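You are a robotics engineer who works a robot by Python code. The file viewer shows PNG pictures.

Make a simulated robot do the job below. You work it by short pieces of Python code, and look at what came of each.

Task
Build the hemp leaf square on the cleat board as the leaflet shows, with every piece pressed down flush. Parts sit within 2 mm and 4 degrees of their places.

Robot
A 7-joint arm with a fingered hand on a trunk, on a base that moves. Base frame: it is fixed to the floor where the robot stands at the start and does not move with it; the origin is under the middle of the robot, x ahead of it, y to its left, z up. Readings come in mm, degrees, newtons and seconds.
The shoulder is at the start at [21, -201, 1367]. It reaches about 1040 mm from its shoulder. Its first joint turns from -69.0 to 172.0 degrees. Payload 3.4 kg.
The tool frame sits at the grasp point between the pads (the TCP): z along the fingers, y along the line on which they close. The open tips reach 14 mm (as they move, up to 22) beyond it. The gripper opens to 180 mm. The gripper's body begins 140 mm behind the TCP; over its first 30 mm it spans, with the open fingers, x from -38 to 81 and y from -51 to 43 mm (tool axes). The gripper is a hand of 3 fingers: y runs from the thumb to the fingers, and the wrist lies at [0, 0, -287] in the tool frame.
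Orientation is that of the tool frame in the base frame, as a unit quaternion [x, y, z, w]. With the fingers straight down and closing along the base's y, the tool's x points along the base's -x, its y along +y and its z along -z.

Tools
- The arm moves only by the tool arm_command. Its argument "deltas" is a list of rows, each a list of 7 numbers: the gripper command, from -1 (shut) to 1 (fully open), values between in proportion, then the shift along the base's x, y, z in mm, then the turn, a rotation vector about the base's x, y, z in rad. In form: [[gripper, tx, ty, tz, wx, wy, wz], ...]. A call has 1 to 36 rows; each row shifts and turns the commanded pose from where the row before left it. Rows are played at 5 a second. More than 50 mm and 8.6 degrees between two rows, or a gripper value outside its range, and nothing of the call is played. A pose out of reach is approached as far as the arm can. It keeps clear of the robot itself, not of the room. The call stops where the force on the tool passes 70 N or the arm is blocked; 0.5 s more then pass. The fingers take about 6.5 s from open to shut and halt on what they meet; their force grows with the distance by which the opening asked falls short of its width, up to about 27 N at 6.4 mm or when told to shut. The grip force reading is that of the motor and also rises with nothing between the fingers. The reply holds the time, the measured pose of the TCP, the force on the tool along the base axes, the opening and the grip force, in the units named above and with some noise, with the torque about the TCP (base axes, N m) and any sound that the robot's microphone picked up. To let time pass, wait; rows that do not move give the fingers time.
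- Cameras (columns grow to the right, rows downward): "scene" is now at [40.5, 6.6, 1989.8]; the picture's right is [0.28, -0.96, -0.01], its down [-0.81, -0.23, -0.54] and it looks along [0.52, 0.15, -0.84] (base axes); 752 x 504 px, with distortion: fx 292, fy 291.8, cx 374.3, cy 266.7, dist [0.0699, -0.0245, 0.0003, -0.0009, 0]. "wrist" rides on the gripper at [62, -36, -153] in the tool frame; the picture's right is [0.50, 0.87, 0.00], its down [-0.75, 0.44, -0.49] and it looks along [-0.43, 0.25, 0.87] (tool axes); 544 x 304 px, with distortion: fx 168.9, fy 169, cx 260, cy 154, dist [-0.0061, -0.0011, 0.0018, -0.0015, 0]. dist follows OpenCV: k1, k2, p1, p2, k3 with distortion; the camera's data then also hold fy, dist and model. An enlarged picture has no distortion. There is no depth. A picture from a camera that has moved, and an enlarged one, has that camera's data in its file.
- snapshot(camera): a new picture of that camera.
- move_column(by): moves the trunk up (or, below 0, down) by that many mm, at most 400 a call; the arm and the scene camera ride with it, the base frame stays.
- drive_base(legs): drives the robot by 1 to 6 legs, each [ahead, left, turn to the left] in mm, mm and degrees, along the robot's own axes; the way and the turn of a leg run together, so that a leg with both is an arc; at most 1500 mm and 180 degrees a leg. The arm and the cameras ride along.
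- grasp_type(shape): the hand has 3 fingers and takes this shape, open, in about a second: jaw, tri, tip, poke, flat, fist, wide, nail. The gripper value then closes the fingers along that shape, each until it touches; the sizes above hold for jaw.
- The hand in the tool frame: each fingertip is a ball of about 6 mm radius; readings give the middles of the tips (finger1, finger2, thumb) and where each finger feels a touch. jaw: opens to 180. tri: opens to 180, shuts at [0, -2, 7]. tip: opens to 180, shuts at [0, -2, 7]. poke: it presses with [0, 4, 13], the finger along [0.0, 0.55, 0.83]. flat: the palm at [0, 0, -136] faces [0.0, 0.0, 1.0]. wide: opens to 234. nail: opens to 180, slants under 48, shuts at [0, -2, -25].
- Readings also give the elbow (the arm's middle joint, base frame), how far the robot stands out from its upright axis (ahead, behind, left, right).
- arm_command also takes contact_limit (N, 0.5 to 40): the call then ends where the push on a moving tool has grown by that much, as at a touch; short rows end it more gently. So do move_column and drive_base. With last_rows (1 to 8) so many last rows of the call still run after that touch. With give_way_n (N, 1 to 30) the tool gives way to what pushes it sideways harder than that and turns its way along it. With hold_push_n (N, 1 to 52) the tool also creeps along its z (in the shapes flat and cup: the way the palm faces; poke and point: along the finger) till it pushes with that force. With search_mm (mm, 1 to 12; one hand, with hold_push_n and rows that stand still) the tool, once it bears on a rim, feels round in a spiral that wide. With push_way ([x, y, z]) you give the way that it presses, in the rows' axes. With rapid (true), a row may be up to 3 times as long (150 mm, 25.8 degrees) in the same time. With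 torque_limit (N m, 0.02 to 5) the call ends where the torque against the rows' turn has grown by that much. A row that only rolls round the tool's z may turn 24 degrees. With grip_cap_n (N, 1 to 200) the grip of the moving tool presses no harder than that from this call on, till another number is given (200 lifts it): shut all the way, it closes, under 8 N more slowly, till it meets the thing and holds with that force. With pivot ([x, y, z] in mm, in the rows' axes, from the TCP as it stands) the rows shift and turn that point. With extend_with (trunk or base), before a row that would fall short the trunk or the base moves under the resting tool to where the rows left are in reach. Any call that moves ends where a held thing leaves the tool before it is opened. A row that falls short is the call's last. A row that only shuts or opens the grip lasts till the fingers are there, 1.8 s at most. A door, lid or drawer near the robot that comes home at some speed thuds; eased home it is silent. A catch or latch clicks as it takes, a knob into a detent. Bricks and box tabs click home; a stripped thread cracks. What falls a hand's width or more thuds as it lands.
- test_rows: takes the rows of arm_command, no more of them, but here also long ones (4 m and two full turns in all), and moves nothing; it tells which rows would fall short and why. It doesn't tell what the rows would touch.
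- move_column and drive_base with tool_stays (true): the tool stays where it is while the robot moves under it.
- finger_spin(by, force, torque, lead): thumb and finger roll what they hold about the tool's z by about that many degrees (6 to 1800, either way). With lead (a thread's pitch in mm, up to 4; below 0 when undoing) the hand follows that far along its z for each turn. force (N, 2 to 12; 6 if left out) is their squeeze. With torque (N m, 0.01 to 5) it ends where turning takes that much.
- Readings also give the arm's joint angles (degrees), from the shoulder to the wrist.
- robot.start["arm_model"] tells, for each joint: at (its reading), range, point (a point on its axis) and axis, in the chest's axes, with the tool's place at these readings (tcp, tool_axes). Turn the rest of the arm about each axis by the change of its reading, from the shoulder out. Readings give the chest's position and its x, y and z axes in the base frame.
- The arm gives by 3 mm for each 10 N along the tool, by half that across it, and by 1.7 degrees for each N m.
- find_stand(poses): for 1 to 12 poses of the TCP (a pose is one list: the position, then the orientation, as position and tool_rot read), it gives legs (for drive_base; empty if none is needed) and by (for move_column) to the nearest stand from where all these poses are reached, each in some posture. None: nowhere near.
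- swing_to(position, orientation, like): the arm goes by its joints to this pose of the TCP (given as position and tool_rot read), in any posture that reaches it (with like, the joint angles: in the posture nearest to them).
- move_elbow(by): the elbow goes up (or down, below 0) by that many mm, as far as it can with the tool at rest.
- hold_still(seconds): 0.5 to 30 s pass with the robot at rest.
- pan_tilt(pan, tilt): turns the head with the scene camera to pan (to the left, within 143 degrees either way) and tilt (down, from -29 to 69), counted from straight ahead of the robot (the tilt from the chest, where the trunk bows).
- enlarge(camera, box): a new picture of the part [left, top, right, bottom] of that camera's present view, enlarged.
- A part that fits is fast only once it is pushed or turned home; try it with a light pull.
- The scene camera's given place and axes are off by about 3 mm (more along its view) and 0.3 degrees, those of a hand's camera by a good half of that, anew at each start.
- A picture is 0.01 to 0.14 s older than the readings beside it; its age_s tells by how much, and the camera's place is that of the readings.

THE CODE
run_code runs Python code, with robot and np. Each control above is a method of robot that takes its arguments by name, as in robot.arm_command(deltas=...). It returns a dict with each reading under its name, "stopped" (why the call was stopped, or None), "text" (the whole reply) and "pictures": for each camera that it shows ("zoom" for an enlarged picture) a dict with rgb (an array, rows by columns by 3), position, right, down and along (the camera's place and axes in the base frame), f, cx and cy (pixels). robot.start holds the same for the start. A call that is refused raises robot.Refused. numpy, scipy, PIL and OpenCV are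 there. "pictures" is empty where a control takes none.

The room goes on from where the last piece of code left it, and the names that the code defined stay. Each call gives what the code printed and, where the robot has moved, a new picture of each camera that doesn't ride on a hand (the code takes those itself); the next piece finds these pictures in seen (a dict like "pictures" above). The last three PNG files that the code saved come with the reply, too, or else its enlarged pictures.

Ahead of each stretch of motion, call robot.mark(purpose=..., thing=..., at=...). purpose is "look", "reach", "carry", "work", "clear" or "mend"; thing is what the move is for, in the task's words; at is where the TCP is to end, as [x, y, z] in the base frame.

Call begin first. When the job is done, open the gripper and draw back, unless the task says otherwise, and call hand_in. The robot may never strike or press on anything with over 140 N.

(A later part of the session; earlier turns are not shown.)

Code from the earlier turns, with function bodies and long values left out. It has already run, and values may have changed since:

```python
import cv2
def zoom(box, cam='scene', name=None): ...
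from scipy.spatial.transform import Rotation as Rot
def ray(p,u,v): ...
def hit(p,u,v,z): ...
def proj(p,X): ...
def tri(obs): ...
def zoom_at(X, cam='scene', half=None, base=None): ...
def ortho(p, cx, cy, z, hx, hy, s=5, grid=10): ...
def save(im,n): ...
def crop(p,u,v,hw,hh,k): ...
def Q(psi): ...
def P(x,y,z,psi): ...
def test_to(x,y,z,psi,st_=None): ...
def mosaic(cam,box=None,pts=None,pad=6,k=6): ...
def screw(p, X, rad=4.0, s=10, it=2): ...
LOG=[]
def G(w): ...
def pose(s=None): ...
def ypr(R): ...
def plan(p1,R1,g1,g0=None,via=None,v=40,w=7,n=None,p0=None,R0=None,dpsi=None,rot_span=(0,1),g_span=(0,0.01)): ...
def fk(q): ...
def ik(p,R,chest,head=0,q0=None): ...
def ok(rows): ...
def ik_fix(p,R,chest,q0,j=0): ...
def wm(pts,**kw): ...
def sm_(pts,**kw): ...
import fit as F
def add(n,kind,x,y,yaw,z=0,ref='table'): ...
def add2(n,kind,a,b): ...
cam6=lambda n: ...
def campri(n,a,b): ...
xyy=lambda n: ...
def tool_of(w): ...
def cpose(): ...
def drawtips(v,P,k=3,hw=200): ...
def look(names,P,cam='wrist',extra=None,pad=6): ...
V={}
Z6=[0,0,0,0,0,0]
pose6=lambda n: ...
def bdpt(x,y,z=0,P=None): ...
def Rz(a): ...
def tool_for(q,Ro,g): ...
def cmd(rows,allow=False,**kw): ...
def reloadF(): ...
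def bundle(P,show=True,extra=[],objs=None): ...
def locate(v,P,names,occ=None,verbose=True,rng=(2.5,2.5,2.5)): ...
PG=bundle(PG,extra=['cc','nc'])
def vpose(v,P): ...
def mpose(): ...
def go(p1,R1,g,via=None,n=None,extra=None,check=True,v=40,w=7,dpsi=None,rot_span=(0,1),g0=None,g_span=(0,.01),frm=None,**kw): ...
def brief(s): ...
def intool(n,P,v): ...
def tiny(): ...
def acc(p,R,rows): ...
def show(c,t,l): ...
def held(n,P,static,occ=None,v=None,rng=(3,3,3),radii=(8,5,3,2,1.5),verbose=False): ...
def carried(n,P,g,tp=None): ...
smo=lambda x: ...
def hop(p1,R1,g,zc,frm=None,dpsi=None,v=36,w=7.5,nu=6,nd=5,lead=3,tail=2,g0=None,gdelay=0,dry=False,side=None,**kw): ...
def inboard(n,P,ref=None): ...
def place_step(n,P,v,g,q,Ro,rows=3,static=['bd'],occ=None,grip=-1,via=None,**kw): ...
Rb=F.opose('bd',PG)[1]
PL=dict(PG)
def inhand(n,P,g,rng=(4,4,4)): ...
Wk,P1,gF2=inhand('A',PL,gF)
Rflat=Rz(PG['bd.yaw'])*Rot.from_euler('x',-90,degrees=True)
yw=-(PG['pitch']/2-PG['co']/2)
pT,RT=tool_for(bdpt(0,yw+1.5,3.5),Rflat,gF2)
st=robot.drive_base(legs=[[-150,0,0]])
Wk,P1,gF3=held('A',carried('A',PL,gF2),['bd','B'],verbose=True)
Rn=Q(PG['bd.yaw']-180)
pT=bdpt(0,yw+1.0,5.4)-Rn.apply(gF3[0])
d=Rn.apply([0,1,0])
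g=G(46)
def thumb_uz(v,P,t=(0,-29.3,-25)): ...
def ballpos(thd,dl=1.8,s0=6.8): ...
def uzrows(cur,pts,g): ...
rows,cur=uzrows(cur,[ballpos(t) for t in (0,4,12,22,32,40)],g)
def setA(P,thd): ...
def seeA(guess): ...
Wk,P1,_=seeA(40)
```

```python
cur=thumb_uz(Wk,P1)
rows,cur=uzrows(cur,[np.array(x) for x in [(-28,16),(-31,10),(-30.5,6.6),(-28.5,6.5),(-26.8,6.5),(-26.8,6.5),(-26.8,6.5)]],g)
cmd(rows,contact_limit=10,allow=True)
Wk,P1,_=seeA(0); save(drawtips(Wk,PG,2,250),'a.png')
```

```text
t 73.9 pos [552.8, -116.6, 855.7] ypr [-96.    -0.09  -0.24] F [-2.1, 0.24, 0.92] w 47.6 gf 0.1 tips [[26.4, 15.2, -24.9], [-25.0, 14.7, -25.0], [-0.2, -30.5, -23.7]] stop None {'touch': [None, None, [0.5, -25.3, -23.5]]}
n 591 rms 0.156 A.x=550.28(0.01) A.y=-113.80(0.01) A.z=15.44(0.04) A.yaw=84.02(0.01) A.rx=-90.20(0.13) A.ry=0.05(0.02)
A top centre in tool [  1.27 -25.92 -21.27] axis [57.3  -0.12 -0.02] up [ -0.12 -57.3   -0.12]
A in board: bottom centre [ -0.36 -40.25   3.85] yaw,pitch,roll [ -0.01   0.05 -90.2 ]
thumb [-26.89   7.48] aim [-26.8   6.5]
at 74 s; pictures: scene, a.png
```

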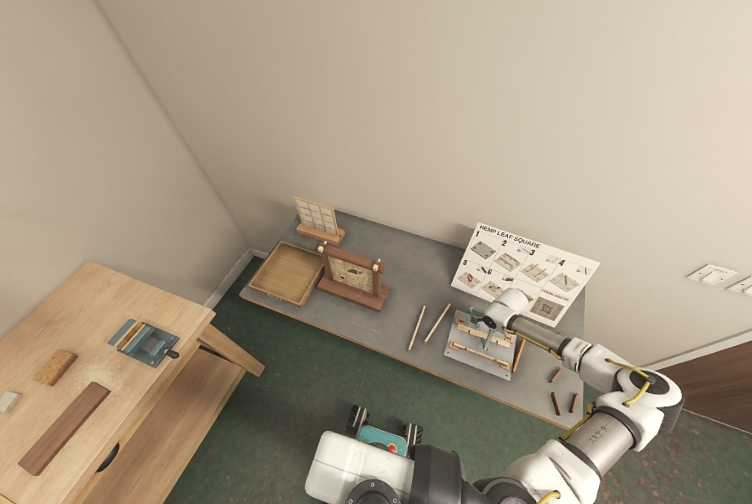

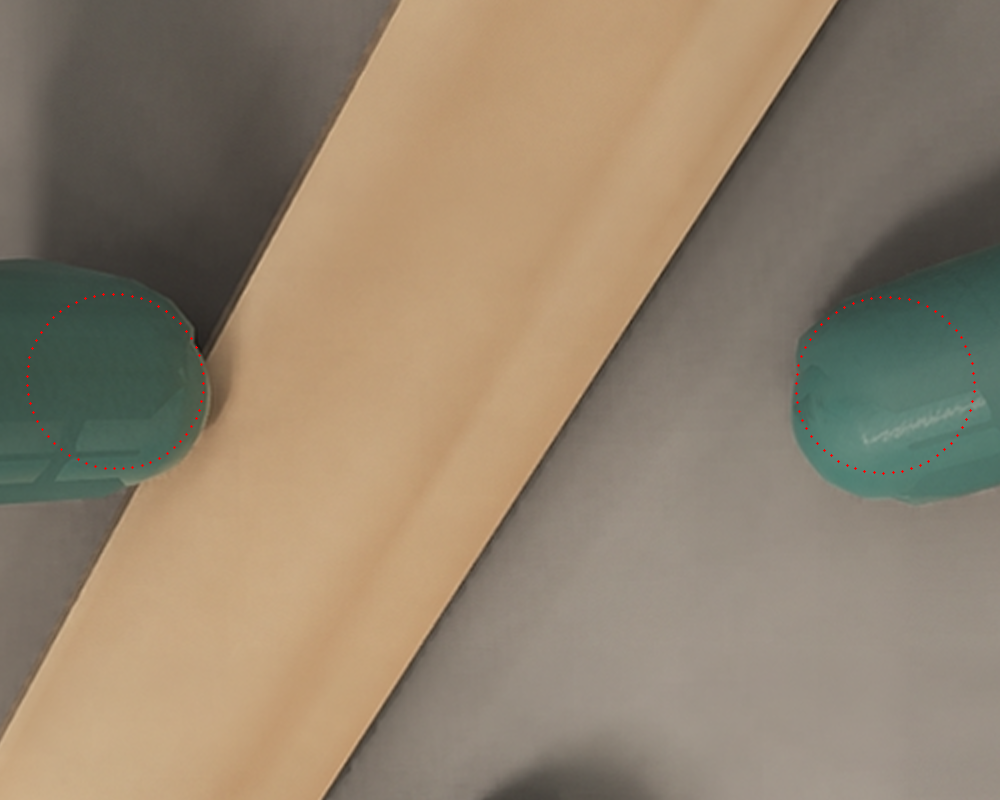

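```python
cur=thumb_uz(Wk,P1)
rows,cur=uzrows(cur,[np.array(x) for x in [(-26.5,6.3),(-24.3,6.4),(-24.2,8),(-24.2,10),(-24.2,11.5),(-24.2,11.5),(-24.2,11.5)]],g)
cmd(rows,contact_limit=12,allow=True)
Wk,P1,_=seeA(10); save(drawtips(Wk,PG,2,250),'a.png')
print([ (t,ballpos(t,5)) for t in (0,10,20,30,40,50,60,70,80,90)])
```

```text
t 75.5 pos [554.4, -114.7, 859.1] ypr [-96.    -0.09  -0.24] F [-3.37, -0.12, 2.06] w 46.0 gf 0.1 tips [[26.4, 15.2, -24.9], [-25.0, 14.7, -25.0], [-0.9, -28.4, -25.0]] stop None {'touch': [None, None, [0.4, -28.0, -19.9]]}
n 579 rms 0.162 A.x=549.87(0.01) A.y=-113.81(0.01) A.z=15.62(0.04) A.yaw=83.88(0.01) A.rx=-90.03(0.14) A.ry=-0.12(0.03)
A top centre in tool [ -0.16 -28.06 -17.94] axis [57.3  -0.1   0.06] up [ -0.1  -57.3   -0.13]
A in board: bottom centre [ -0.42 -39.84   4.04] yaw,pitch,roll [ -0.15  -0.12 -90.03]
thumb [-25.15  11.09] aim [-24.2  11.5]
[(0, array([-24.5,   7.1])), (10, array([-24.33,  10.31])), (20, array([-23.75,  13.27])), (30, array([-22.76,  15.94])), (40, array([-21.36,  18.32])), (50, array([-19.58,  20.35])), (60, array([-17.41,  22.04])), (70, array([-14.88,  23.35])), (80, array([-12.08,  24.19])), (90, array([-8.97, 24.47]))]
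at 76 s; pictures: scene, a.png
```

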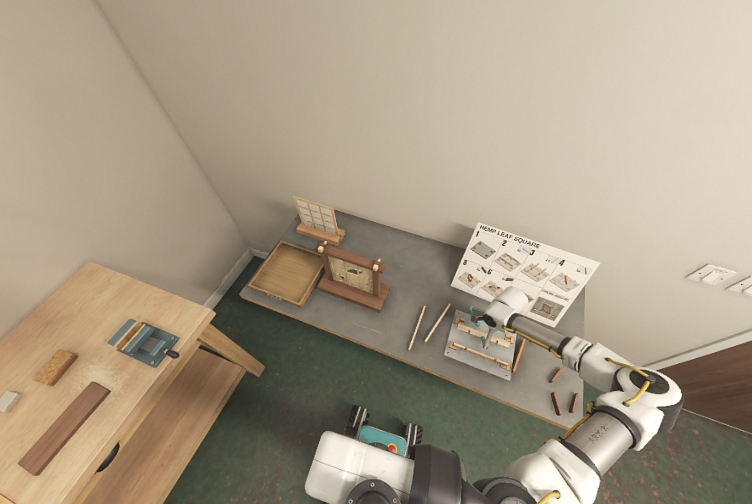

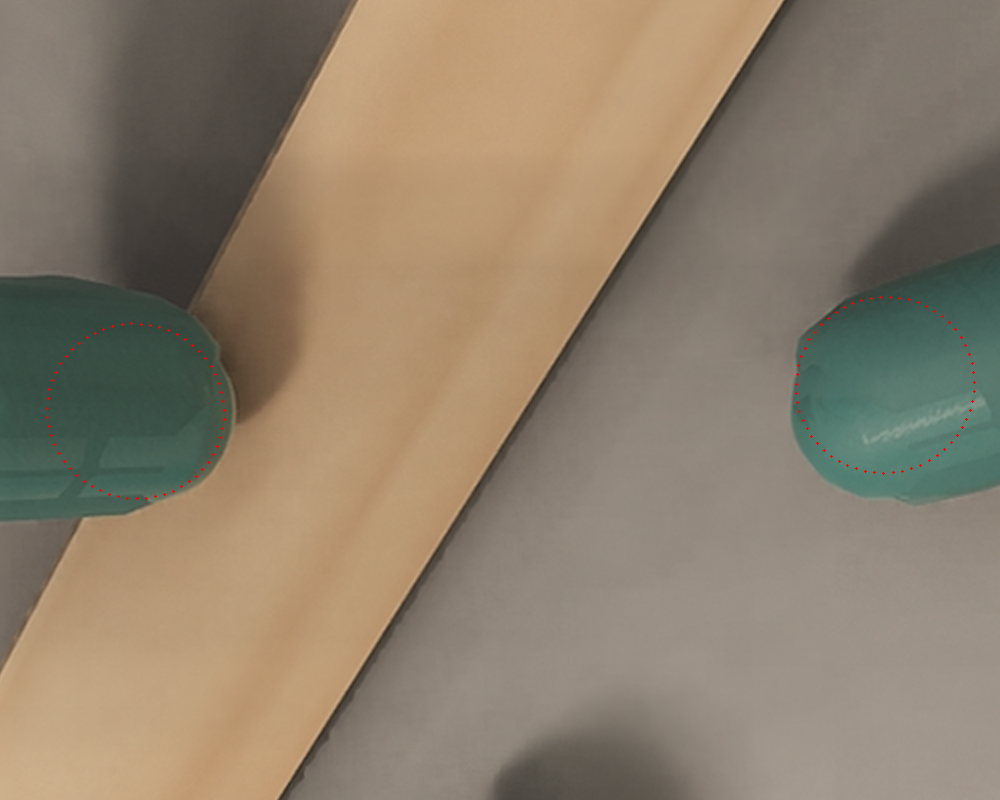

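```python
print([ (l[2]['force'],l[2].get('mean force')) for l in LOG[-3:]])
ks=list(V)[-4:]; print(ks)
def thumbview(v,s=14):
    vc=F.corrected(v,{k:x for k,x in PG.items() if k.startswith('wrist')}); p,R=tool_of(v)
    ys=-58+np.arange(42*s)/s; zs=-55+np.arange(50*s)/s
    Y,Zz=np.meshgrid(ys,zs); X=p+R.apply(np.stack([0*Y,Y,Zz],-1).reshape(-1,3)); uv=proj(vc,X).reshape(*Y.shape,2).astype(np.float32)
    return cv2.remap(v['rgb'],uv[...,0],uv[...,1],cv2.INTER_LINEAR)
ims=[thumbview(V[k]) for k in ks]
ms=[cv2.GaussianBlur((i[...,1].astype(int)>i[...,0].astype(int)+5).astype(np.float32),(0,0),3) for i in ims]
T0=ms[1][250:680,200:540]
for m in ms:
    r=cv2.matchTemplate(np.pad(m,60),T0,cv2.TM_SQDIFF); j,i=np.unravel_index(r.argmin(),r.shape); print((i-260)/14,(j-310)/14)
save(np.hstack(ims[1:]),'a.png')
```

```text
[([0.4, -0.4, -0.7], None), ([-3.1, -1.0, 0.9], [-2.1, 0.24, 0.92]), ([-3.7, 0.1, 1.9], [-3.37, -0.12, 2.06])]
['W22', 'W23', 'W24', 'W25']
-0.2857142857142857 -0.14285714285714285
0.0 0.0
-1.4285714285714286 0.2857142857142857
0.5714285714285714 -0.42857142857142855
at 76 s; pictures: a.png
```

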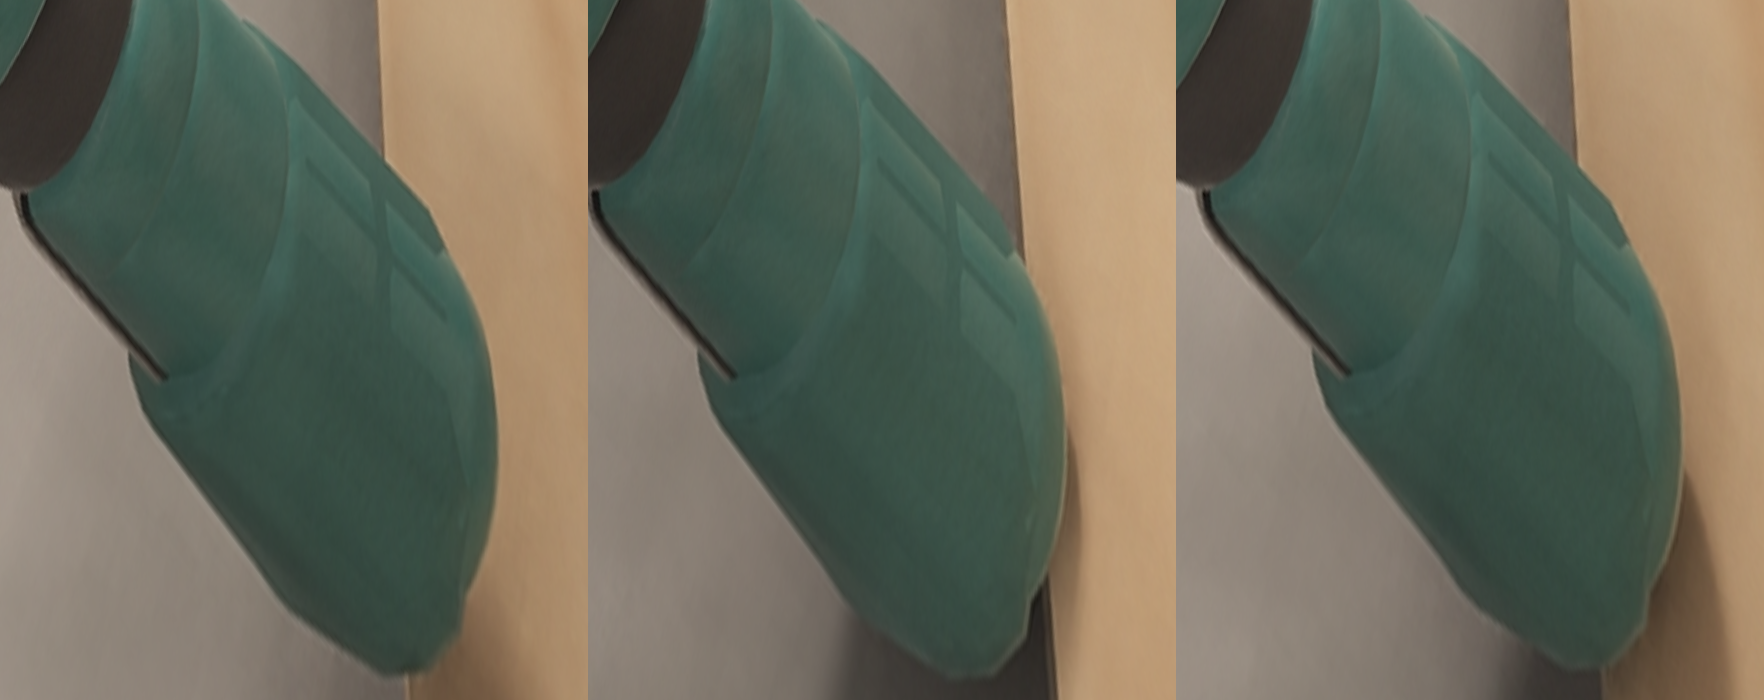

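```python
def nailpos(thd,dl=1.5,s=6):
    th=np.radians(thd); e=np.array([-np.cos(th),np.sin(th)]); n=np.array([np.sin(th),np.cos(th)])
    return np.array([-7*np.sin(th),0.3])+(23.5-dl)*e+s*n
rows,cur=uzrows(nailpos(0),[nailpos(t) for t in (3,7,11,15,15,15)],g)
cmd(rows,contact_limit=12,allow=True)
Wk,P1,_=seeA(10); save(drawtips(Wk,PG,1.5,250),'a.png')
```

```text
t 77.0 pos [554.8, -114.1, 866.1] ypr [-96.    -0.09  -0.24] F [-2.15, 0.27, 0.34] w 45.9 gf 0.0 tips [[26.4, 15.2, -24.9], [-25.0, 14.7, -25.0], [-0.9, -28.4, -25.0]] stop None {'touch': [None, None, [1.2, -29.2, -18.2]]}
n 577 rms 0.149 A.x=549.49(0.01) A.y=-113.72(0.01) A.z=15.37(0.04) A.yaw=84.01(0.01) A.rx=-76.85(0.11) A.ry=0.05(0.03)
A top centre in tool [  0.41 -29.08 -17.01] axis [57.3  -0.1   0.01] up [ -0.1  -55.72 -13.37]
A in board: bottom centre [ -0.36 -39.46   3.79] yaw,pitch,roll [ -0.02   0.05 -76.85]
thumb [-23.93  17.13] aim [-21.51  11.79]
at 77 s; pictures: scene, a.png
```

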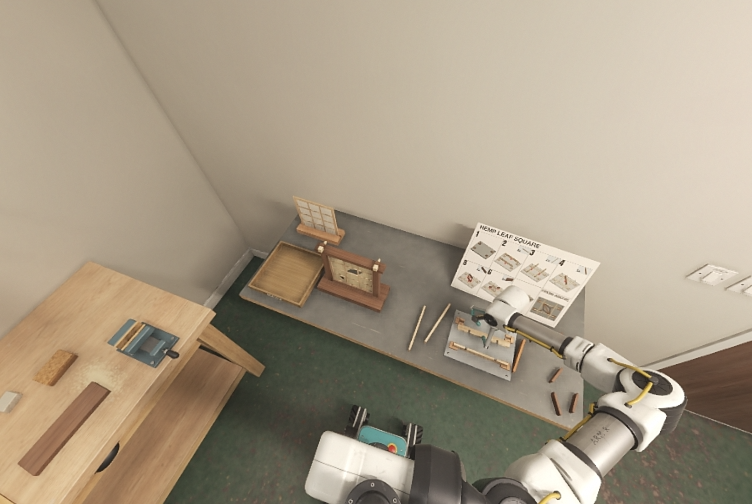

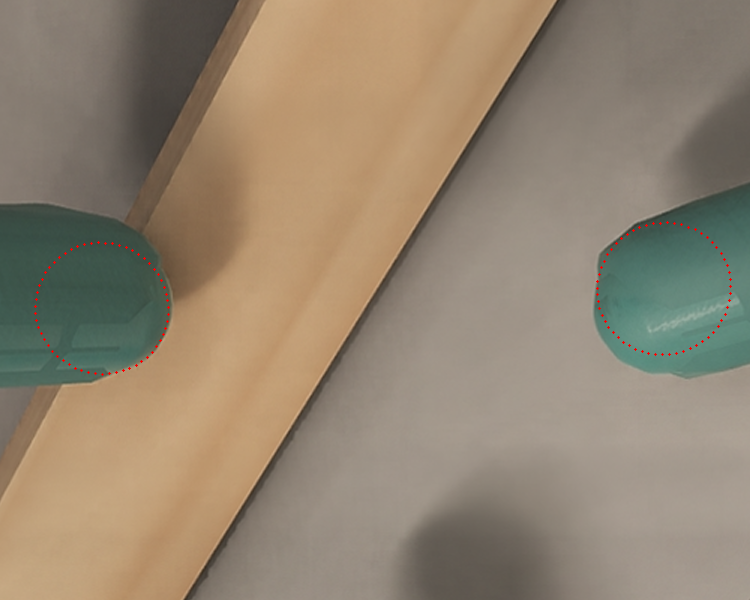

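```python
rows,cur=uzrows(nailpos(13,1.0,4.7),[nailpos(t,1.9,4.7) for t in (16,23,31,39,46,50,50)],g)
cmd(rows,contact_limit=12,allow=True)
Wk,P1,_=seeA(50); save(drawtips(Wk,PG,1.5,250),'a.png')
```

```text
t 78.9 pos [562.1, -116.7, 876.4] ypr [-96.    -0.09  -0.24] F [0.1, -0.5, 0.1] w 46.8 gf 0.1 tips [[26.4, 15.2, -24.9], [-25.0, 14.7, -25.0], [-0.9, -28.4, -25.0]] stop None {}
n 571 rms 0.127 A.x=547.68(0.02) A.y=-113.30(0.01) A.z=14.18(0.03) A.yaw=84.01(0.01) A.rx=-41.08(0.07) A.ry=0.08(0.03)
A top centre in tool [  0.74 -30.81 -18.  ] axis [57.3  -0.09  0.02] up [ -0.04 -37.44 -43.38]
A in board: bottom centre [ -0.14 -37.61   2.59] yaw,pitch,roll [ -0.02   0.08 -41.08]
thumb [-16.59  27.32] aim [-15.65  19.87]
at 79 s; pictures: scene, a.png
```

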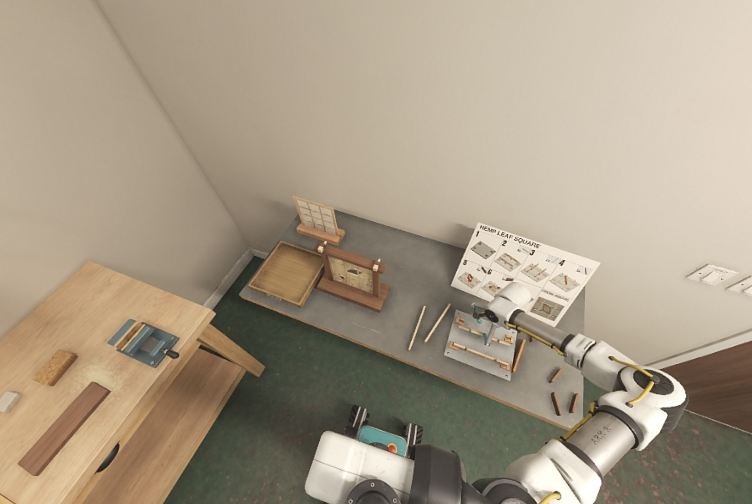

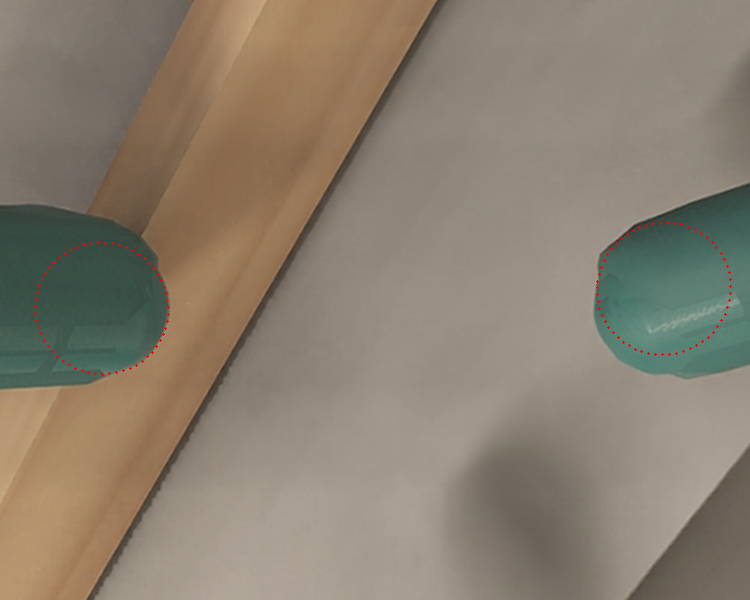

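```python
rows,cur=uzrows(nailpos(49,0,4.7),[nailpos(t,dl,4.7) for t,dl in ((50,1.3),(56,1.3),(63,1.2),(70,1.0),(77,.7),(83,.4),(87,.2),(87,.2),(87,.2))],g)
cmd(rows,contact_limit=12,allow=True)
Wk,P1,gA=seeA(88); save(drawtips(Wk,PG,1.5,250),'a.png')
```

```text
t 81.3 pos [576.5, -119.2, 878.2] ypr [-96.    -0.01  -0.16] F [0.0, -0.17, 0.86] w 46.5 gf 0.1 tips [[26.4, 15.2, -24.9], [-25.0, 14.7, -25.0], [-0.1, -30.1, -25.0]] stop None {'touch': [None, None, [-0.4, -29.6, -16.7]]}
n 536 rms 0.119 A.x=546.75(0.03) A.y=-113.51(0.02) A.z=11.88(0.05) A.yaw=84.02(0.01) A.rx=0.01(0.08) A.ry=0.08(0.04)
A top centre in tool [  1.08 -30.7  -19.18] axis [57.3  -0.11  0.02] up [  0.02   0.25 -57.3 ]
A in board: bottom centre [ -0.44 -36.7    0.3 ] yaw,pitch,roll [-0.01  0.08  0.01]
thumb [-2.15 29.64] aim [-3.52 23.81]
at 81 s; pictures: scene, a.png
```

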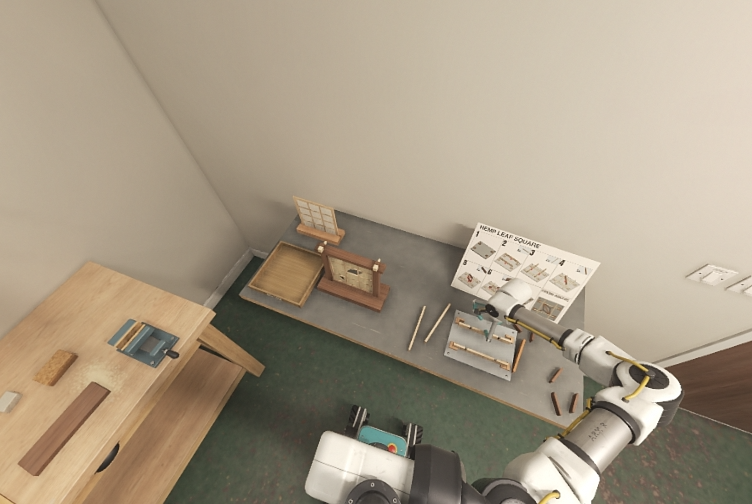

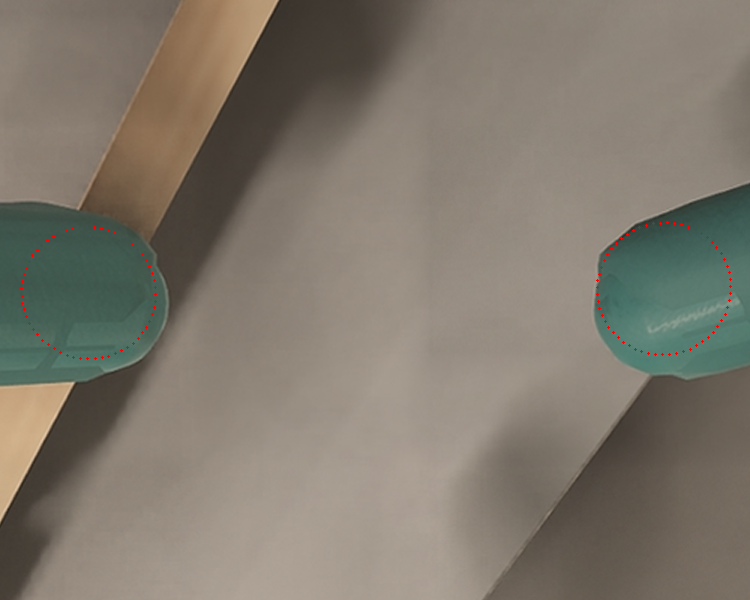

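```python
for k in pose6('A'): PL[k]=P1[k]
q,M=F.opose('A',PL); pA=q+[0,0,23.5-1]+Rn.apply([0,4.0,0])
robot.mark(purpose='reach',thing='far frame strip with notches up',at=[round(float(x)) for x in pA])
p,R=vpose(Wk,P1)
go(pA+[0,0,35],Rn,g,via=[p+[0,0,30]],n=6,frm=(p,R))
st=robot.grasp_type(shape='jaw'); brief(st)
go(pA+[0,0,19],Rn,G(30),n=27)
Wk=look(['A','bd'],PL); P1=locate(Wk,PL,['bd','A','B']); intool('A',P1,Wk); tiny()
```

```text
t 83.0 pos [550.5, -113.3, 929.9] ypr [-96.16  -0.16   0.01] F [0.6, 0.3, -0.1] w 46.4 gf 0.1 tips [[26.4, 15.2, -24.9], [-25.0, 14.7, -25.0], [0.2, -29.0, -25.4]] stop None {}
  err [ 0.39  0.13 -1.87] [-0.15 -0.02 -0.15] q [92.1, 52.3, -115.5, 106.8, 83.5, -67.0, 61.6]
t 83.9 pos [550.4, -113.1, 930.0] ypr [-96.16  -0.16   0.01] F [-0.1, -0.4, 0.2] w 177.6 gf 0.0 tips [[83.9, 47.4, 6.7], [-83.1, 48.1, 7.1], [0.1, -95.4, 7.1]] stop None {}
t 91.4 pos [550.3, -114.1, 916.4] ypr [-96.16  -0.16   0.01] F [0.2, 0.3, 0.2] w 30.0 gf 0.1 tips [[18.2, 11.1, 7.0], [-18.6, 10.9, 7.1], [0.1, -22.2, 8.1]] stop None {}
  err [-0.31  0.11  1.23] [-0.16  0.01 -0.22] q [91.5, 51.7, -116.8, 105.9, 83.0, -65.3, 61.5]
n 2075 rms 0.258 W29.0=-0.34(0.08) W29.1=0.67(0.08) W29.2=0.45(0.04) W29.3=-0.01(0.02) W29.4=-0.10(0.02) W29.5=-0.21(0.01)
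A top centre in tool [ 0.81 -3.52 20.18] axis [57.3  -0.11 -0.18] up [ -0.18  -0.14 -57.3 ]
at 91 s; pictures: scene, t.png
```

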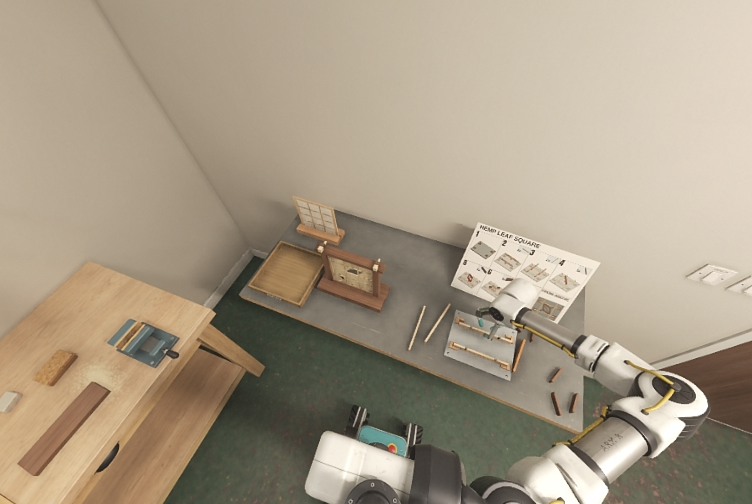

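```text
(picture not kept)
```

```python
def descend_grip(n,P,v,Pv,pG,RG,static,w=22,cap=4):
    go(pG,RG,G(w),n=3,check=False,frm=vpose(v,Pv))
    v=look([n]+static,P); Pv=locate(v,P,[n]+static,verbose=False); g_=intool(n,Pv,v)
    e=pG-vpose(v,Pv)[0]; print('  residual',e); assert np.linalg.norm(e)<2.8
    cmd([[-1,*e,0,0,0],[-1]+Z6,[-1]+Z6,[-1]+Z6],grip_cap_n=cap)
    q,M=F.opose(n,P); return RG.inv().apply(q-pG),RG.inv()*Rot.from_matrix(M)
gA=descend_grip('A',PL,Wk,P1,pA,Rn,['bd'])
qA=bdpt(0,-53.04,0); RoA=Rz(PG['bd.yaw']); pT,RT=tool_for(qA,RoA,gA)
robot.mark(purpose='carry',thing='far frame strip with notches up',at=[round(float(x)) for x in pT])
go(pT+[0,0,14],RT,-1,via=[pA+[-1,0,20],pA+[0,0,19]],n=7,frm=(pA,Rn),check=False)
Wk,P1,gA=held('A',carried('A',PL,gA),['bd']); inboard('A',P1); tiny()
```

```text
t 92.7 pos [550.4, -113.0, 896.2] ypr [-95.68   0.48  -0.19] F [0.1, -0.2, -0.1] w 22.1 gf 0.1 tips [[15.3, 8.9, 7.4], [-15.6, 8.4, 7.2], [0.4, -17.3, 6.9]] stop None {}
  err [ 0.22  0.89 -0.97] [ 0.43 -0.2   0.32] q [89.2, 51.1, -116.9, 104.6, 81.6, -63.2, 61.2]
A top centre in tool [-1.25 -4.02 -0.91] axis [57.3   0.3   0.53] up [  0.53   0.13 -57.3 ]
  residual [-0.15 -1.3  -0.11]
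t 94.1 pos [548.9, -115.0, 895.9] ypr [-95.68   0.55  -0.27] F [-0.14, 0.09, 0.04] w 5.7 gf 4.5 tips [[4.0, 4.0, 7.2], [-6.8, 3.6, 7.0], [0.1, -12.7, 7.4]] stop None {'touch': [[2.3, 0.7, 7.2], [-2.8, 1.0, 6.7], [-0.6, -7.7, 7.2]]}
t 96.2 pos [565.8, -116.7, 907.2] ypr [-95.68   0.55  -0.27] F [-0.1, 0.7, -0.2] w 5.5 gf 4.6 tips [[4.0, 4.0, 7.2], [-6.8, 3.6, 7.0], [-0.2, -11.8, 8.9]] stop None {'touch': [[2.1, 1.1, 6.7], [-2.6, 1.3, 6.7], [0.4, -7.6, 6.5]]}
  err [-1.02 -0.62 -2.07] [ 0.42 -0.2   0.28] q [90.6, 50.3, -116.5, 102.4, 84.1, -64.1, 59.0]
n 516 rms 0.100 A.x=561.89(0.02) A.y=-115.93(0.02) A.z=24.94(0.06) A.yaw=83.75(0.01) A.rx=-1.52(0.07) A.ry=-0.32(0.05)
A top centre in tool [-0.25 -4.39 -1.71] axis [57.3   0.6   0.16] up [  0.17  -1.39 -57.28]
A in board: bottom centre [ -1.27 -52.02  13.35] yaw,pitch,roll [-0.28 -0.32 -1.52]
at 96 s; pictures: scene, t.png
```

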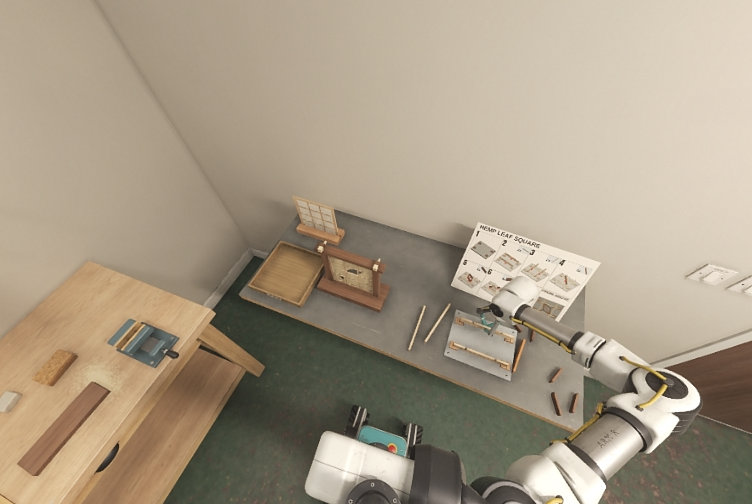

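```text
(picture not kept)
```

```python
Wk,P1,gA=place_step('A',P1,Wk,gA,bdpt(-.1,-53.04,9.0),RoA,via=[0,0,3]); tiny()
```

```text
t 97.4 pos [567.5, -115.7, 905.1] ypr [-95.27   0.14   1.37] F [-0.5, 0.3, -0.3] w 5.5 gf 3.9 tips [[4.0, 4.0, 7.2], [-6.8, 3.6, 7.0], [-0.2, -11.8, 8.9]] stop None {'touch': [[1.3, 1.2, 6.7], [-3.3, 1.5, 7.0], [-0.3, -7.3, 7.1]]}
  err [ 0.71 -0.26 -0.17] [-0.13 -0.03  0.11] q [90.2, 48.6, -116.3, 100.0, 86.2, -65.0, 57.1]
n 516 rms 0.122 A.x=563.54(0.03) A.y=-114.59(0.02) A.z=21.10(0.06) A.yaw=84.16(0.01) A.rx=-0.01(0.07) A.ry=0.10(0.05)
A top centre in tool [-0.24 -4.38 -1.75] axis [57.3   0.6   0.15] up [  0.17  -1.44 -57.28]
A in board: bottom centre [  0.23 -53.52   9.52] yaw,pitch,roll [ 0.13  0.1  -0.01]
at 97 s; pictures: scene, t.png
```

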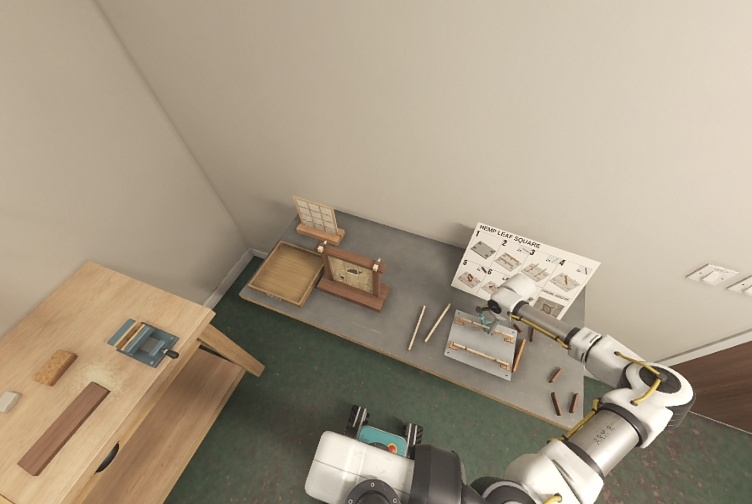

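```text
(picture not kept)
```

```python
d=Rb@np.array([-.4,.45,0])
cmd([[-1,d[0],d[1],-1.0,0,0,0],[-1,0,0,-2,0,0,0],[-1,0,0,-2.5,0,0,0],[-1,0,0,-2.5,0,0,0],[-1,0,0,-2.2,0,0,0]],contact_limit=6,allow=True)
Wk,P1,gA2=held('A',carried('A',PL,gA),['bd']); inboard('A',P1); tiny()
```

```text
t 98.9 pos [566.7, -114.8, 895.1] ypr [-95.27   0.14   1.37] F [0.2, 0.0, 2.8] w 5.8 gf 4.6 tips [[4.4, 3.4, 6.6], [-6.8, 3.6, 7.0], [-0.2, -11.8, 8.9]] stop None {'touch': [[2.1, 1.2, 6.6], None, [-0.2, -7.8, 6.9]]}
n 499 rms 0.110 A.x=562.97(0.03) A.y=-114.38(0.02) A.z=11.90(0.06) A.yaw=84.04(0.01) A.rx=0.33(0.08) A.ry=0.02(0.05)
A top centre in tool [-0.35 -4.47 -2.27] axis [57.3   0.69  0.14] up [  0.15  -1.08 -57.29]
A in board: bottom centre [  0.38 -52.93   0.32] yaw,pitch,roll [0.01 0.02 0.33]
at 99 s; pictures: scene, t.png
```

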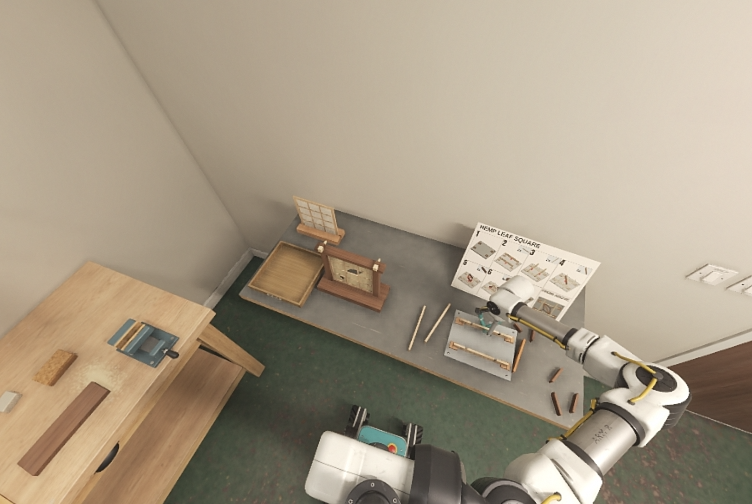

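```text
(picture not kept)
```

```python
for k in pose6('A'): PL[k]=P1[k]
def grasp_pose(n,P,flip=False,depth=1.0,along=0.):
    q,M=F.opose(n,P); R=Q(P[n+'.yaw']+(180 if flip else 0)); return q+M@[along,0,23.5-depth]+R.apply([0,4.0,0]),R
ri=lambda p:[round(float(x)) for x in p]
robot.mark(purpose='clear',thing='far frame strip with notches up',at=ri(mpose()[0]+[0,0,30]))
cmd([[G(28)]+Z6])
pD,RD=grasp_pose('D',PL)
robot.mark(purpose='reach',thing='first cross strip with notches down',at=ri(pD))
hop(pD+[0,0,20],RD,G(28),930,nu=5,nd=4,tail=1)
Wk=look(['D','C','A','B'],PL); P1=locate(Wk,PL,['D','bd','C'],occ=['A','B']); P1=F.fit(P1,[(Wk,['D','A','B','C'])],xyy('D')+xyy('A')+xyy('B')+xyy('C'),radii=(4,2,1.5),occ=['bd']); intool('D',P1,Wk); inboard('A',P1); inboard('B',P1)
save(F.overlay(Wk,P1,['D','A','B','C','bd'],.4),'a.png')
```

```text
t 100.1 pos [567.1, -115.2, 893.2] ypr [-95.27   0.14   1.37] F [-0.32, -0.04, 0.95] w 28.6 gf 0.1 tips [[17.8, 10.1, 7.2], [-17.4, 9.0, 7.4], [-0.8, -21.3, 6.9]] stop None {}
t 104.5 pos [543.2, 66.6, 904.4] ypr [-20.51   0.04   0.23] F [-0.4, -0.1, 0.6] w 28.7 gf 0.1 tips [[17.8, 10.1, 7.2], [-18.2, 10.3, 7.4], [-0.8, -21.3, 6.9]] stop None {}
  err [-0.5   0.68 -0.25] [ 0.11  0.19 -0.15] q [89.7, 32.1, -116.2, 105.6, 81.9, -64.8, 5.8]
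n 1536 rms 0.228 W34.0=-0.56(0.03) W34.1=0.71(0.06) W34.2=-0.84(0.03) W34.3=0.00(0.02) W34.4=-0.07(0.01) W34.5=-0.05(0.01)
n 1353 rms 0.162 D.x=542.69(0.03) D.y=62.61(0.02) D.yaw=-20.42(0.01) A.x=562.89(0.01) A.y=-114.44(0.02) A.yaw=84.01(0.02) B.x=457.80(0.04) B.y=-104.35(0.02) B.yaw=-95.99(0.03) C.x=499.53(0.03) C.y=137.60(0.01) C.yaw=-6.99(0.01)
D top centre in tool [ 0.01 -4.51 20.43] axis [-57.3    0.18  -0.17] up [  0.17   0.04 -57.3 ]
A in board: bottom centre [  0.31 -52.86   0.32] yaw,pitch,roll [-0.02  0.02  0.33]
B in board: bottom centre [-0.58 52.71  0.28] yaw,pitch,roll [179.98  -0.09   0.17]
at 105 s; pictures: scene, a.png
```

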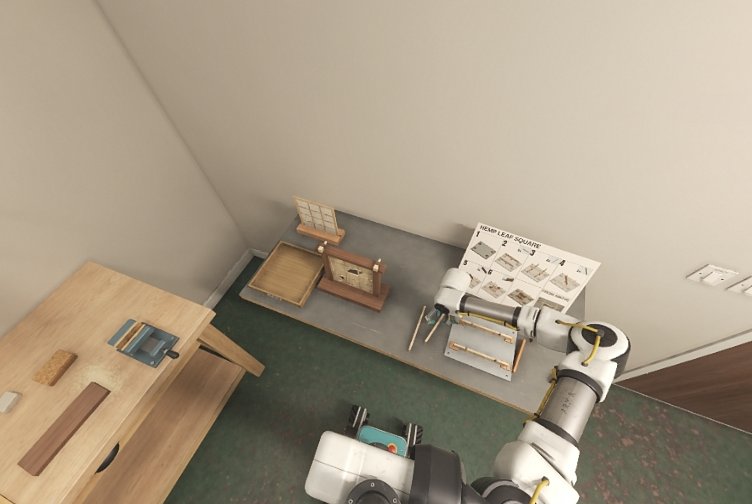

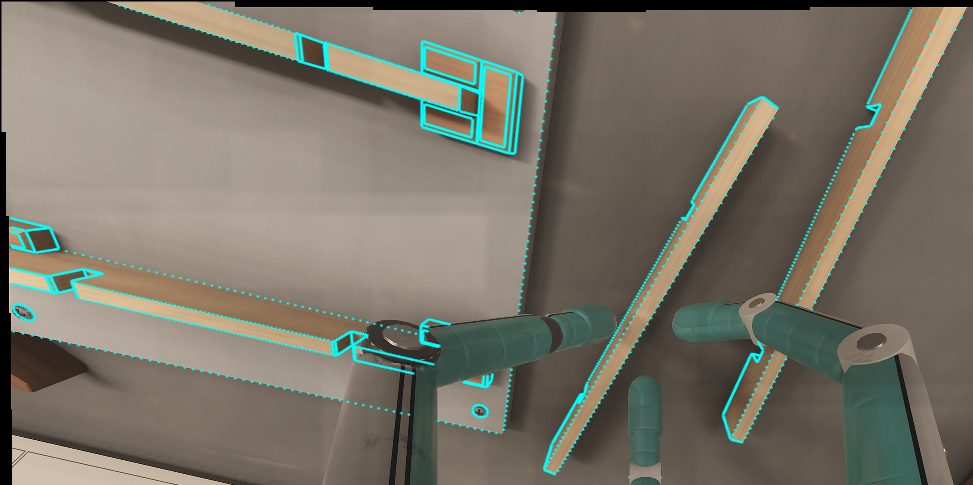

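```python
for n in 'ABCD':
    for k in xyy(n): PL[k]=P1[k]
pD,RD=grasp_pose('D',PL)
gD=descend_grip('D',PL,Wk,P1,pD,RD,[])
qD=bdpt(-53.12,-.07,0.3); RoD=Rz(PG['bd.yaw']-90+.45); pT,RT=tool_for(qD,RoD,gD)
robot.mark(purpose='carry',thing='first cross strip with notches down',at=ri(pT))
hop(pT+[0,0,29],RT,-1,935,frm=(pD,RD),nu=6,lead=5,nd=3,tail=1,v=30)
Wk,P1,gD=held('D',carried('D',PL,gD),['bd','A','B']); inboard('D',P1)
save(F.overlay(Wk,P1,['D','A','B','bd'],.5),'a.png')
```

```text
t 105.7 pos [542.9, 66.4, 885.3] ypr [-20.51   0.04   0.23] F [-0.6, -0.5, 0.2] w 20.9 gf 0.0 tips [[14.5, 7.7, 6.9], [-15.0, 9.3, 7.5], [-0.2, -16.5, 6.4]] stop None {}
  err [-0.23 -0.24 -0.72] [ 0.04  0.19 -0.13] q [87.5, 31.5, -116.7, 103.9, 80.3, -63.6, 5.6]
D top centre in tool [ 1.02 -4.06 -0.45] axis [-57.3    0.19  -0.15] up [  0.15  -0.02 -57.3 ]
  residual [-0.99  0.3  -0.56]
t 107.2 pos [542.1, 64.7, 885.1] ypr [-20.51   0.04   0.23] F [-0.14, 0.12, 0.42] w 6.3 gf 3.4 tips [[4.6, 3.7, 6.6], [-6.5, 5.0, 7.2], [0.1, -10.6, 6.8]] stop None {'touch': [[3.4, 0.6, 6.7], [-4.6, 2.0, 7.3], [-0.7, -7.4, 6.6]]}
t 111.3 pos [503.1, -158.5, 924.1] ypr [-5.5   0.11 -0.01] F [-0.4, 0.7, 0.0] w 5.8 gf 3.6 tips [[5.0, 3.8, 7.2], [-6.5, 5.0, 7.2], [0.2, -11.0, 8.0]] stop None {'touch': [[2.9, 1.3, 7.2], [-3.4, 1.5, 6.7], [-0.1, -7.5, 6.5]]}
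  err [-1.24 -0.54 -1.39] [0.11 0.05 0.01] q [94.2, 60.9, -120.3, 113.6, 80.4, -64.8, -30.4]
n 328 rms 0.110 D.x=504.42(0.04) D.y=-161.89(0.03) D.z=41.06(0.17) D.yaw=-6.43(0.03) D.rx=3.25(0.06) D.ry=0.06(0.15)
D top centre in tool [-0.58 -3.66 -2.21] axis [-57.29  -0.96   0.02] up [  0.03  -3.1  -57.22]
D in board: bottom centre [-52.96   0.36  29.48] yaw,pitch,roll [-90.46   0.06   3.25]
at 111 s; pictures: scene, a.png
```

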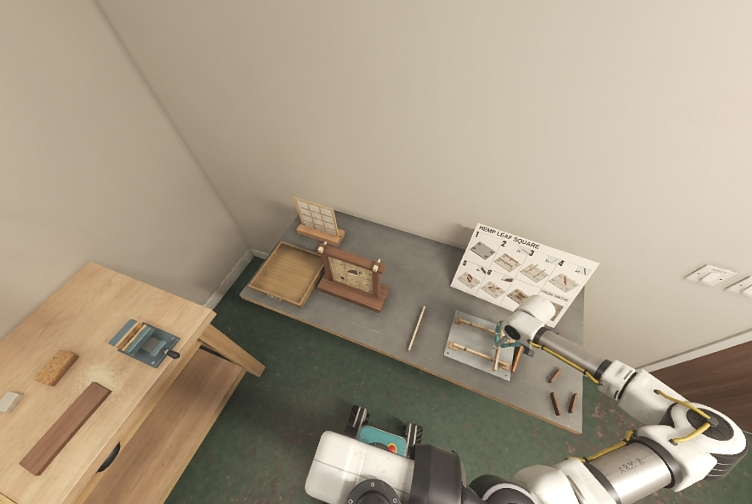

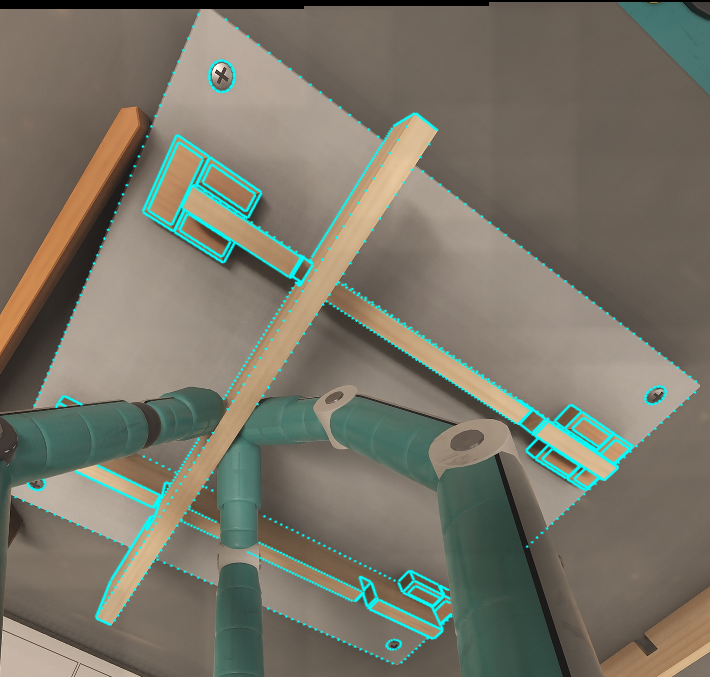

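```python
P2=F.fit(P1,[(Wk,['A','B'])],xyy('A')+xyy('B')+['A.rx','B.rx'],radii=(3,2,1.5),occ=['bd','D']); inboard('A',P2); inboard('B',P2)
for k in pose6('A')+pose6('B'): PL[k]=P2[k]
def notchline(P,sx):
    pts=[]
    for n in 'AB':
        q,M=F.opose(n,P); c=[q+M@[s*P['pitch']/2,0,P['h']] for s in (1,-1)]; pts.append(max(c,key=lambda x:sx*(Rb.T@x)[0]))
    d=pts[0]-pts[1]; c=(pts[0]+pts[1])/2; print('span',np.linalg.norm(d)); return np.r_[c[:2],P['bd.z']+.3],Rz(np.degrees(np.arctan2(d[1],d[0])))
qD,RoD=notchline(PL,-1); print(Rb.T@(qD-bdpt(0,0,0)),np.degrees(RoD.as_rotvec()[2])-PG['bd.yaw'])
Wk,P1,gD=place_step('D',P1,Wk,gD,qD+[0,0,24.6],RoD,static=['bd','A','B']); tiny()
```

```text
n 796 rms 0.129 A.x=563.04(0.09) A.y=-114.35(0.05) A.yaw=84.02(0.02) B.x=457.81(0.03) B.y=-104.24(0.04) B.yaw=-95.98(0.01) A.rx=-0.05(0.22) B.rx=0.13(0.07)
A in board: bottom centre [  0.42 -53.     0.32] yaw,pitch,roll [-0.01  0.02 -0.05]
B in board: bottom centre [-0.48 52.72  0.28] yaw,pitch,roll [179.99  -0.09   0.13]
span 105.74387215736202
[-53.04  -0.09   0.3 ] -89.52994827177034
t 112.2 pos [503.8, -158.5, 919.4] ypr [-4.36 -2.86  0.22] F [0.1, -0.2, 0.1] w 5.7 gf 4.2 tips [[5.0, 3.8, 7.2], [-6.5, 5.0, 7.2], [0.2, -11.0, 8.0]] stop None {'touch': [[2.7, 0.7, 6.4], [-4.1, 1.7, 6.9], [-0.5, -7.6, 7.2]]}
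  err [-0.6   0.68 -0.63] [ 0.23 -0.08  0.14] q [93.7, 58.9, -121.0, 113.7, 77.8, -66.4, -28.3]
n 328 rms 0.121 D.x=505.64(0.05) D.y=-161.55(0.03) D.z=36.49(0.18) D.yaw=-4.92(0.02) D.rx=0.26(0.07) D.ry=-0.69(0.17)
D top centre in tool [-0.41 -3.66 -2.04] axis [-57.3   -0.49  -0.47] up [  0.49  -3.04 -57.22]
D in board: bottom centre [-52.49  -0.82  24.91] yaw,pitch,roll [-88.95  -0.69   0.26]
at 112 s; pictures: scene, t.png
```

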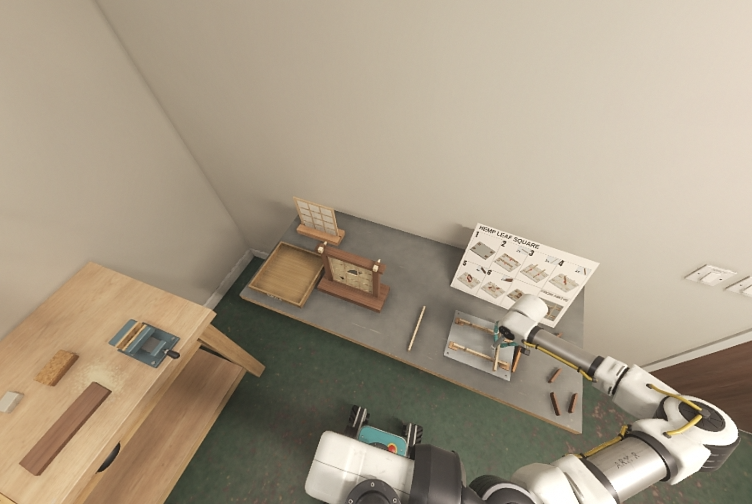

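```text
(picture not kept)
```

```python
Wk,P1,gD=place_step('D',P1,Wk,gD,qD+[0,0,21],RoD,static=['bd','A','B'],via=[0,0,3.5]); tiny()
```

```text
t 113.2 pos [503.5, -159.1, 914.6] ypr [-4.81 -3.51  1.18] F [0.1, 0.3, -0.3] w 5.7 gf 3.9 tips [[5.0, 3.8, 7.2], [-5.7, 5.7, 5.6], [0.2, -11.0, 8.0]] stop None {'touch': [[3.7, 1.2, 6.8], [-3.9, 0.8, 7.6], [0.0, -6.5, 7.0]]}
  err [-1.26  0.36 -1.5 ] [-0.51  0.37  0.16] q [93.3, 58.0, -121.1, 112.9, 78.4, -67.0, -27.9]
n 327 rms 0.120 D.x=504.10(0.05) D.y=-161.96(0.03) D.z=32.75(0.17) D.yaw=-5.37(0.02) D.rx=-0.39(0.07) D.ry=-0.06(0.17)
D top centre in tool [-0.39 -3.68 -2.1 ] axis [-57.29  -0.55  -0.69] up [  0.72  -3.16 -57.21]
D in board: bottom centre [-53.06   0.67  21.17] yaw,pitch,roll [-89.4   -0.06  -0.39]
at 113 s; pictures: scene, t.png
```

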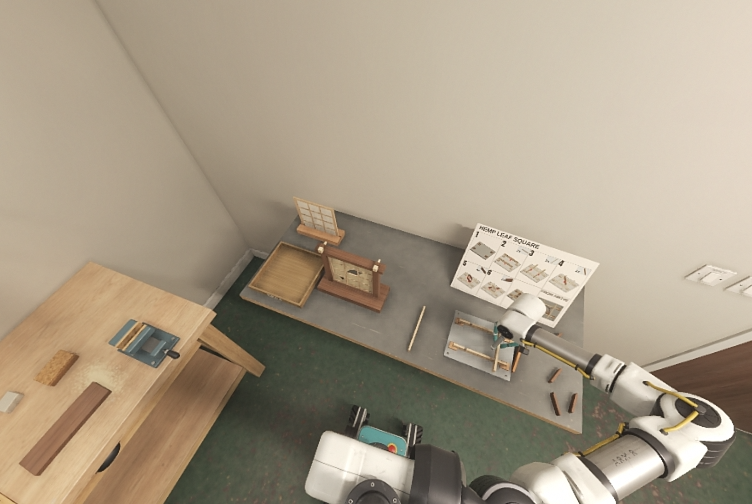

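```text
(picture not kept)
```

```python
d=Rb@np.array([0,-.55,0])
cmd([[-1,d[0],d[1],-2.0,0,0,0]]+[[-1,0,0,-z,0,0,0] for z in (3,3.5,3.5,3.5,3,2,1.2)],contact_limit=4,allow=True)
Wk,P1,gD2=held('D',carried('D',PL,gD),['bd','A','B']); inboard('D',P1); tiny()
```

```text
t 115.2 pos [503.6, -159.2, 901.5] ypr [-4.81 -3.62  1.07] F [1.2, -0.1, -0.3] w 7.2 gf 3.9 tips [[2.9, 5.3, 7.0], [-5.7, 5.7, 5.6], [-0.5, -11.2, 7.0]] stop stopped in row 8: the force on the tool changed by as much as was asked; the commanded pose now lies on the row's line, as far along as the tool got {'touch': [[3.0, 1.2, 6.8], [-3.9, 2.0, 5.9], [-0.4, -6.6, 6.3]]}
n 302 rms 0.134 D.x=505.77(0.12) D.y=-162.17(0.04) D.z=19.43(0.28) D.yaw=-5.49(0.04) D.rx=0.09(0.07) D.ry=-4.14(0.33)
D top centre in tool [ 0.62 -3.51 -4.01] axis [-57.06  -0.88  -5.16] up [  5.21  -3.62 -56.95]
D in board: bottom centre [-53.1   -1.01   7.85] yaw,pitch,roll [-89.52  -4.14   0.09]
at 115 s; pictures: scene, t.png
```

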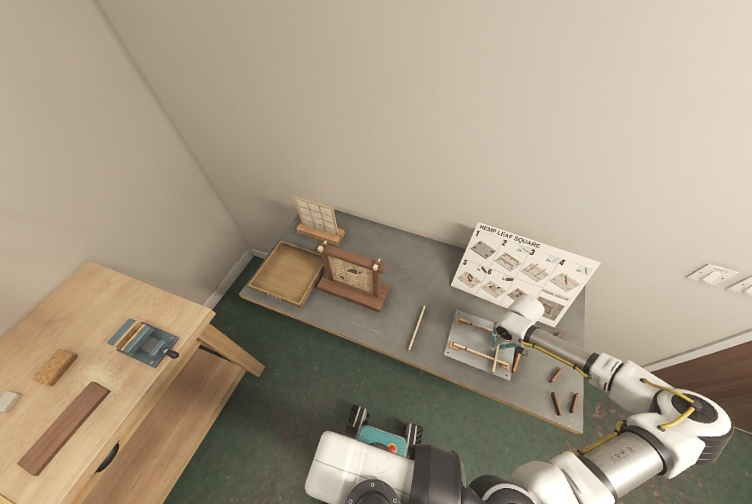

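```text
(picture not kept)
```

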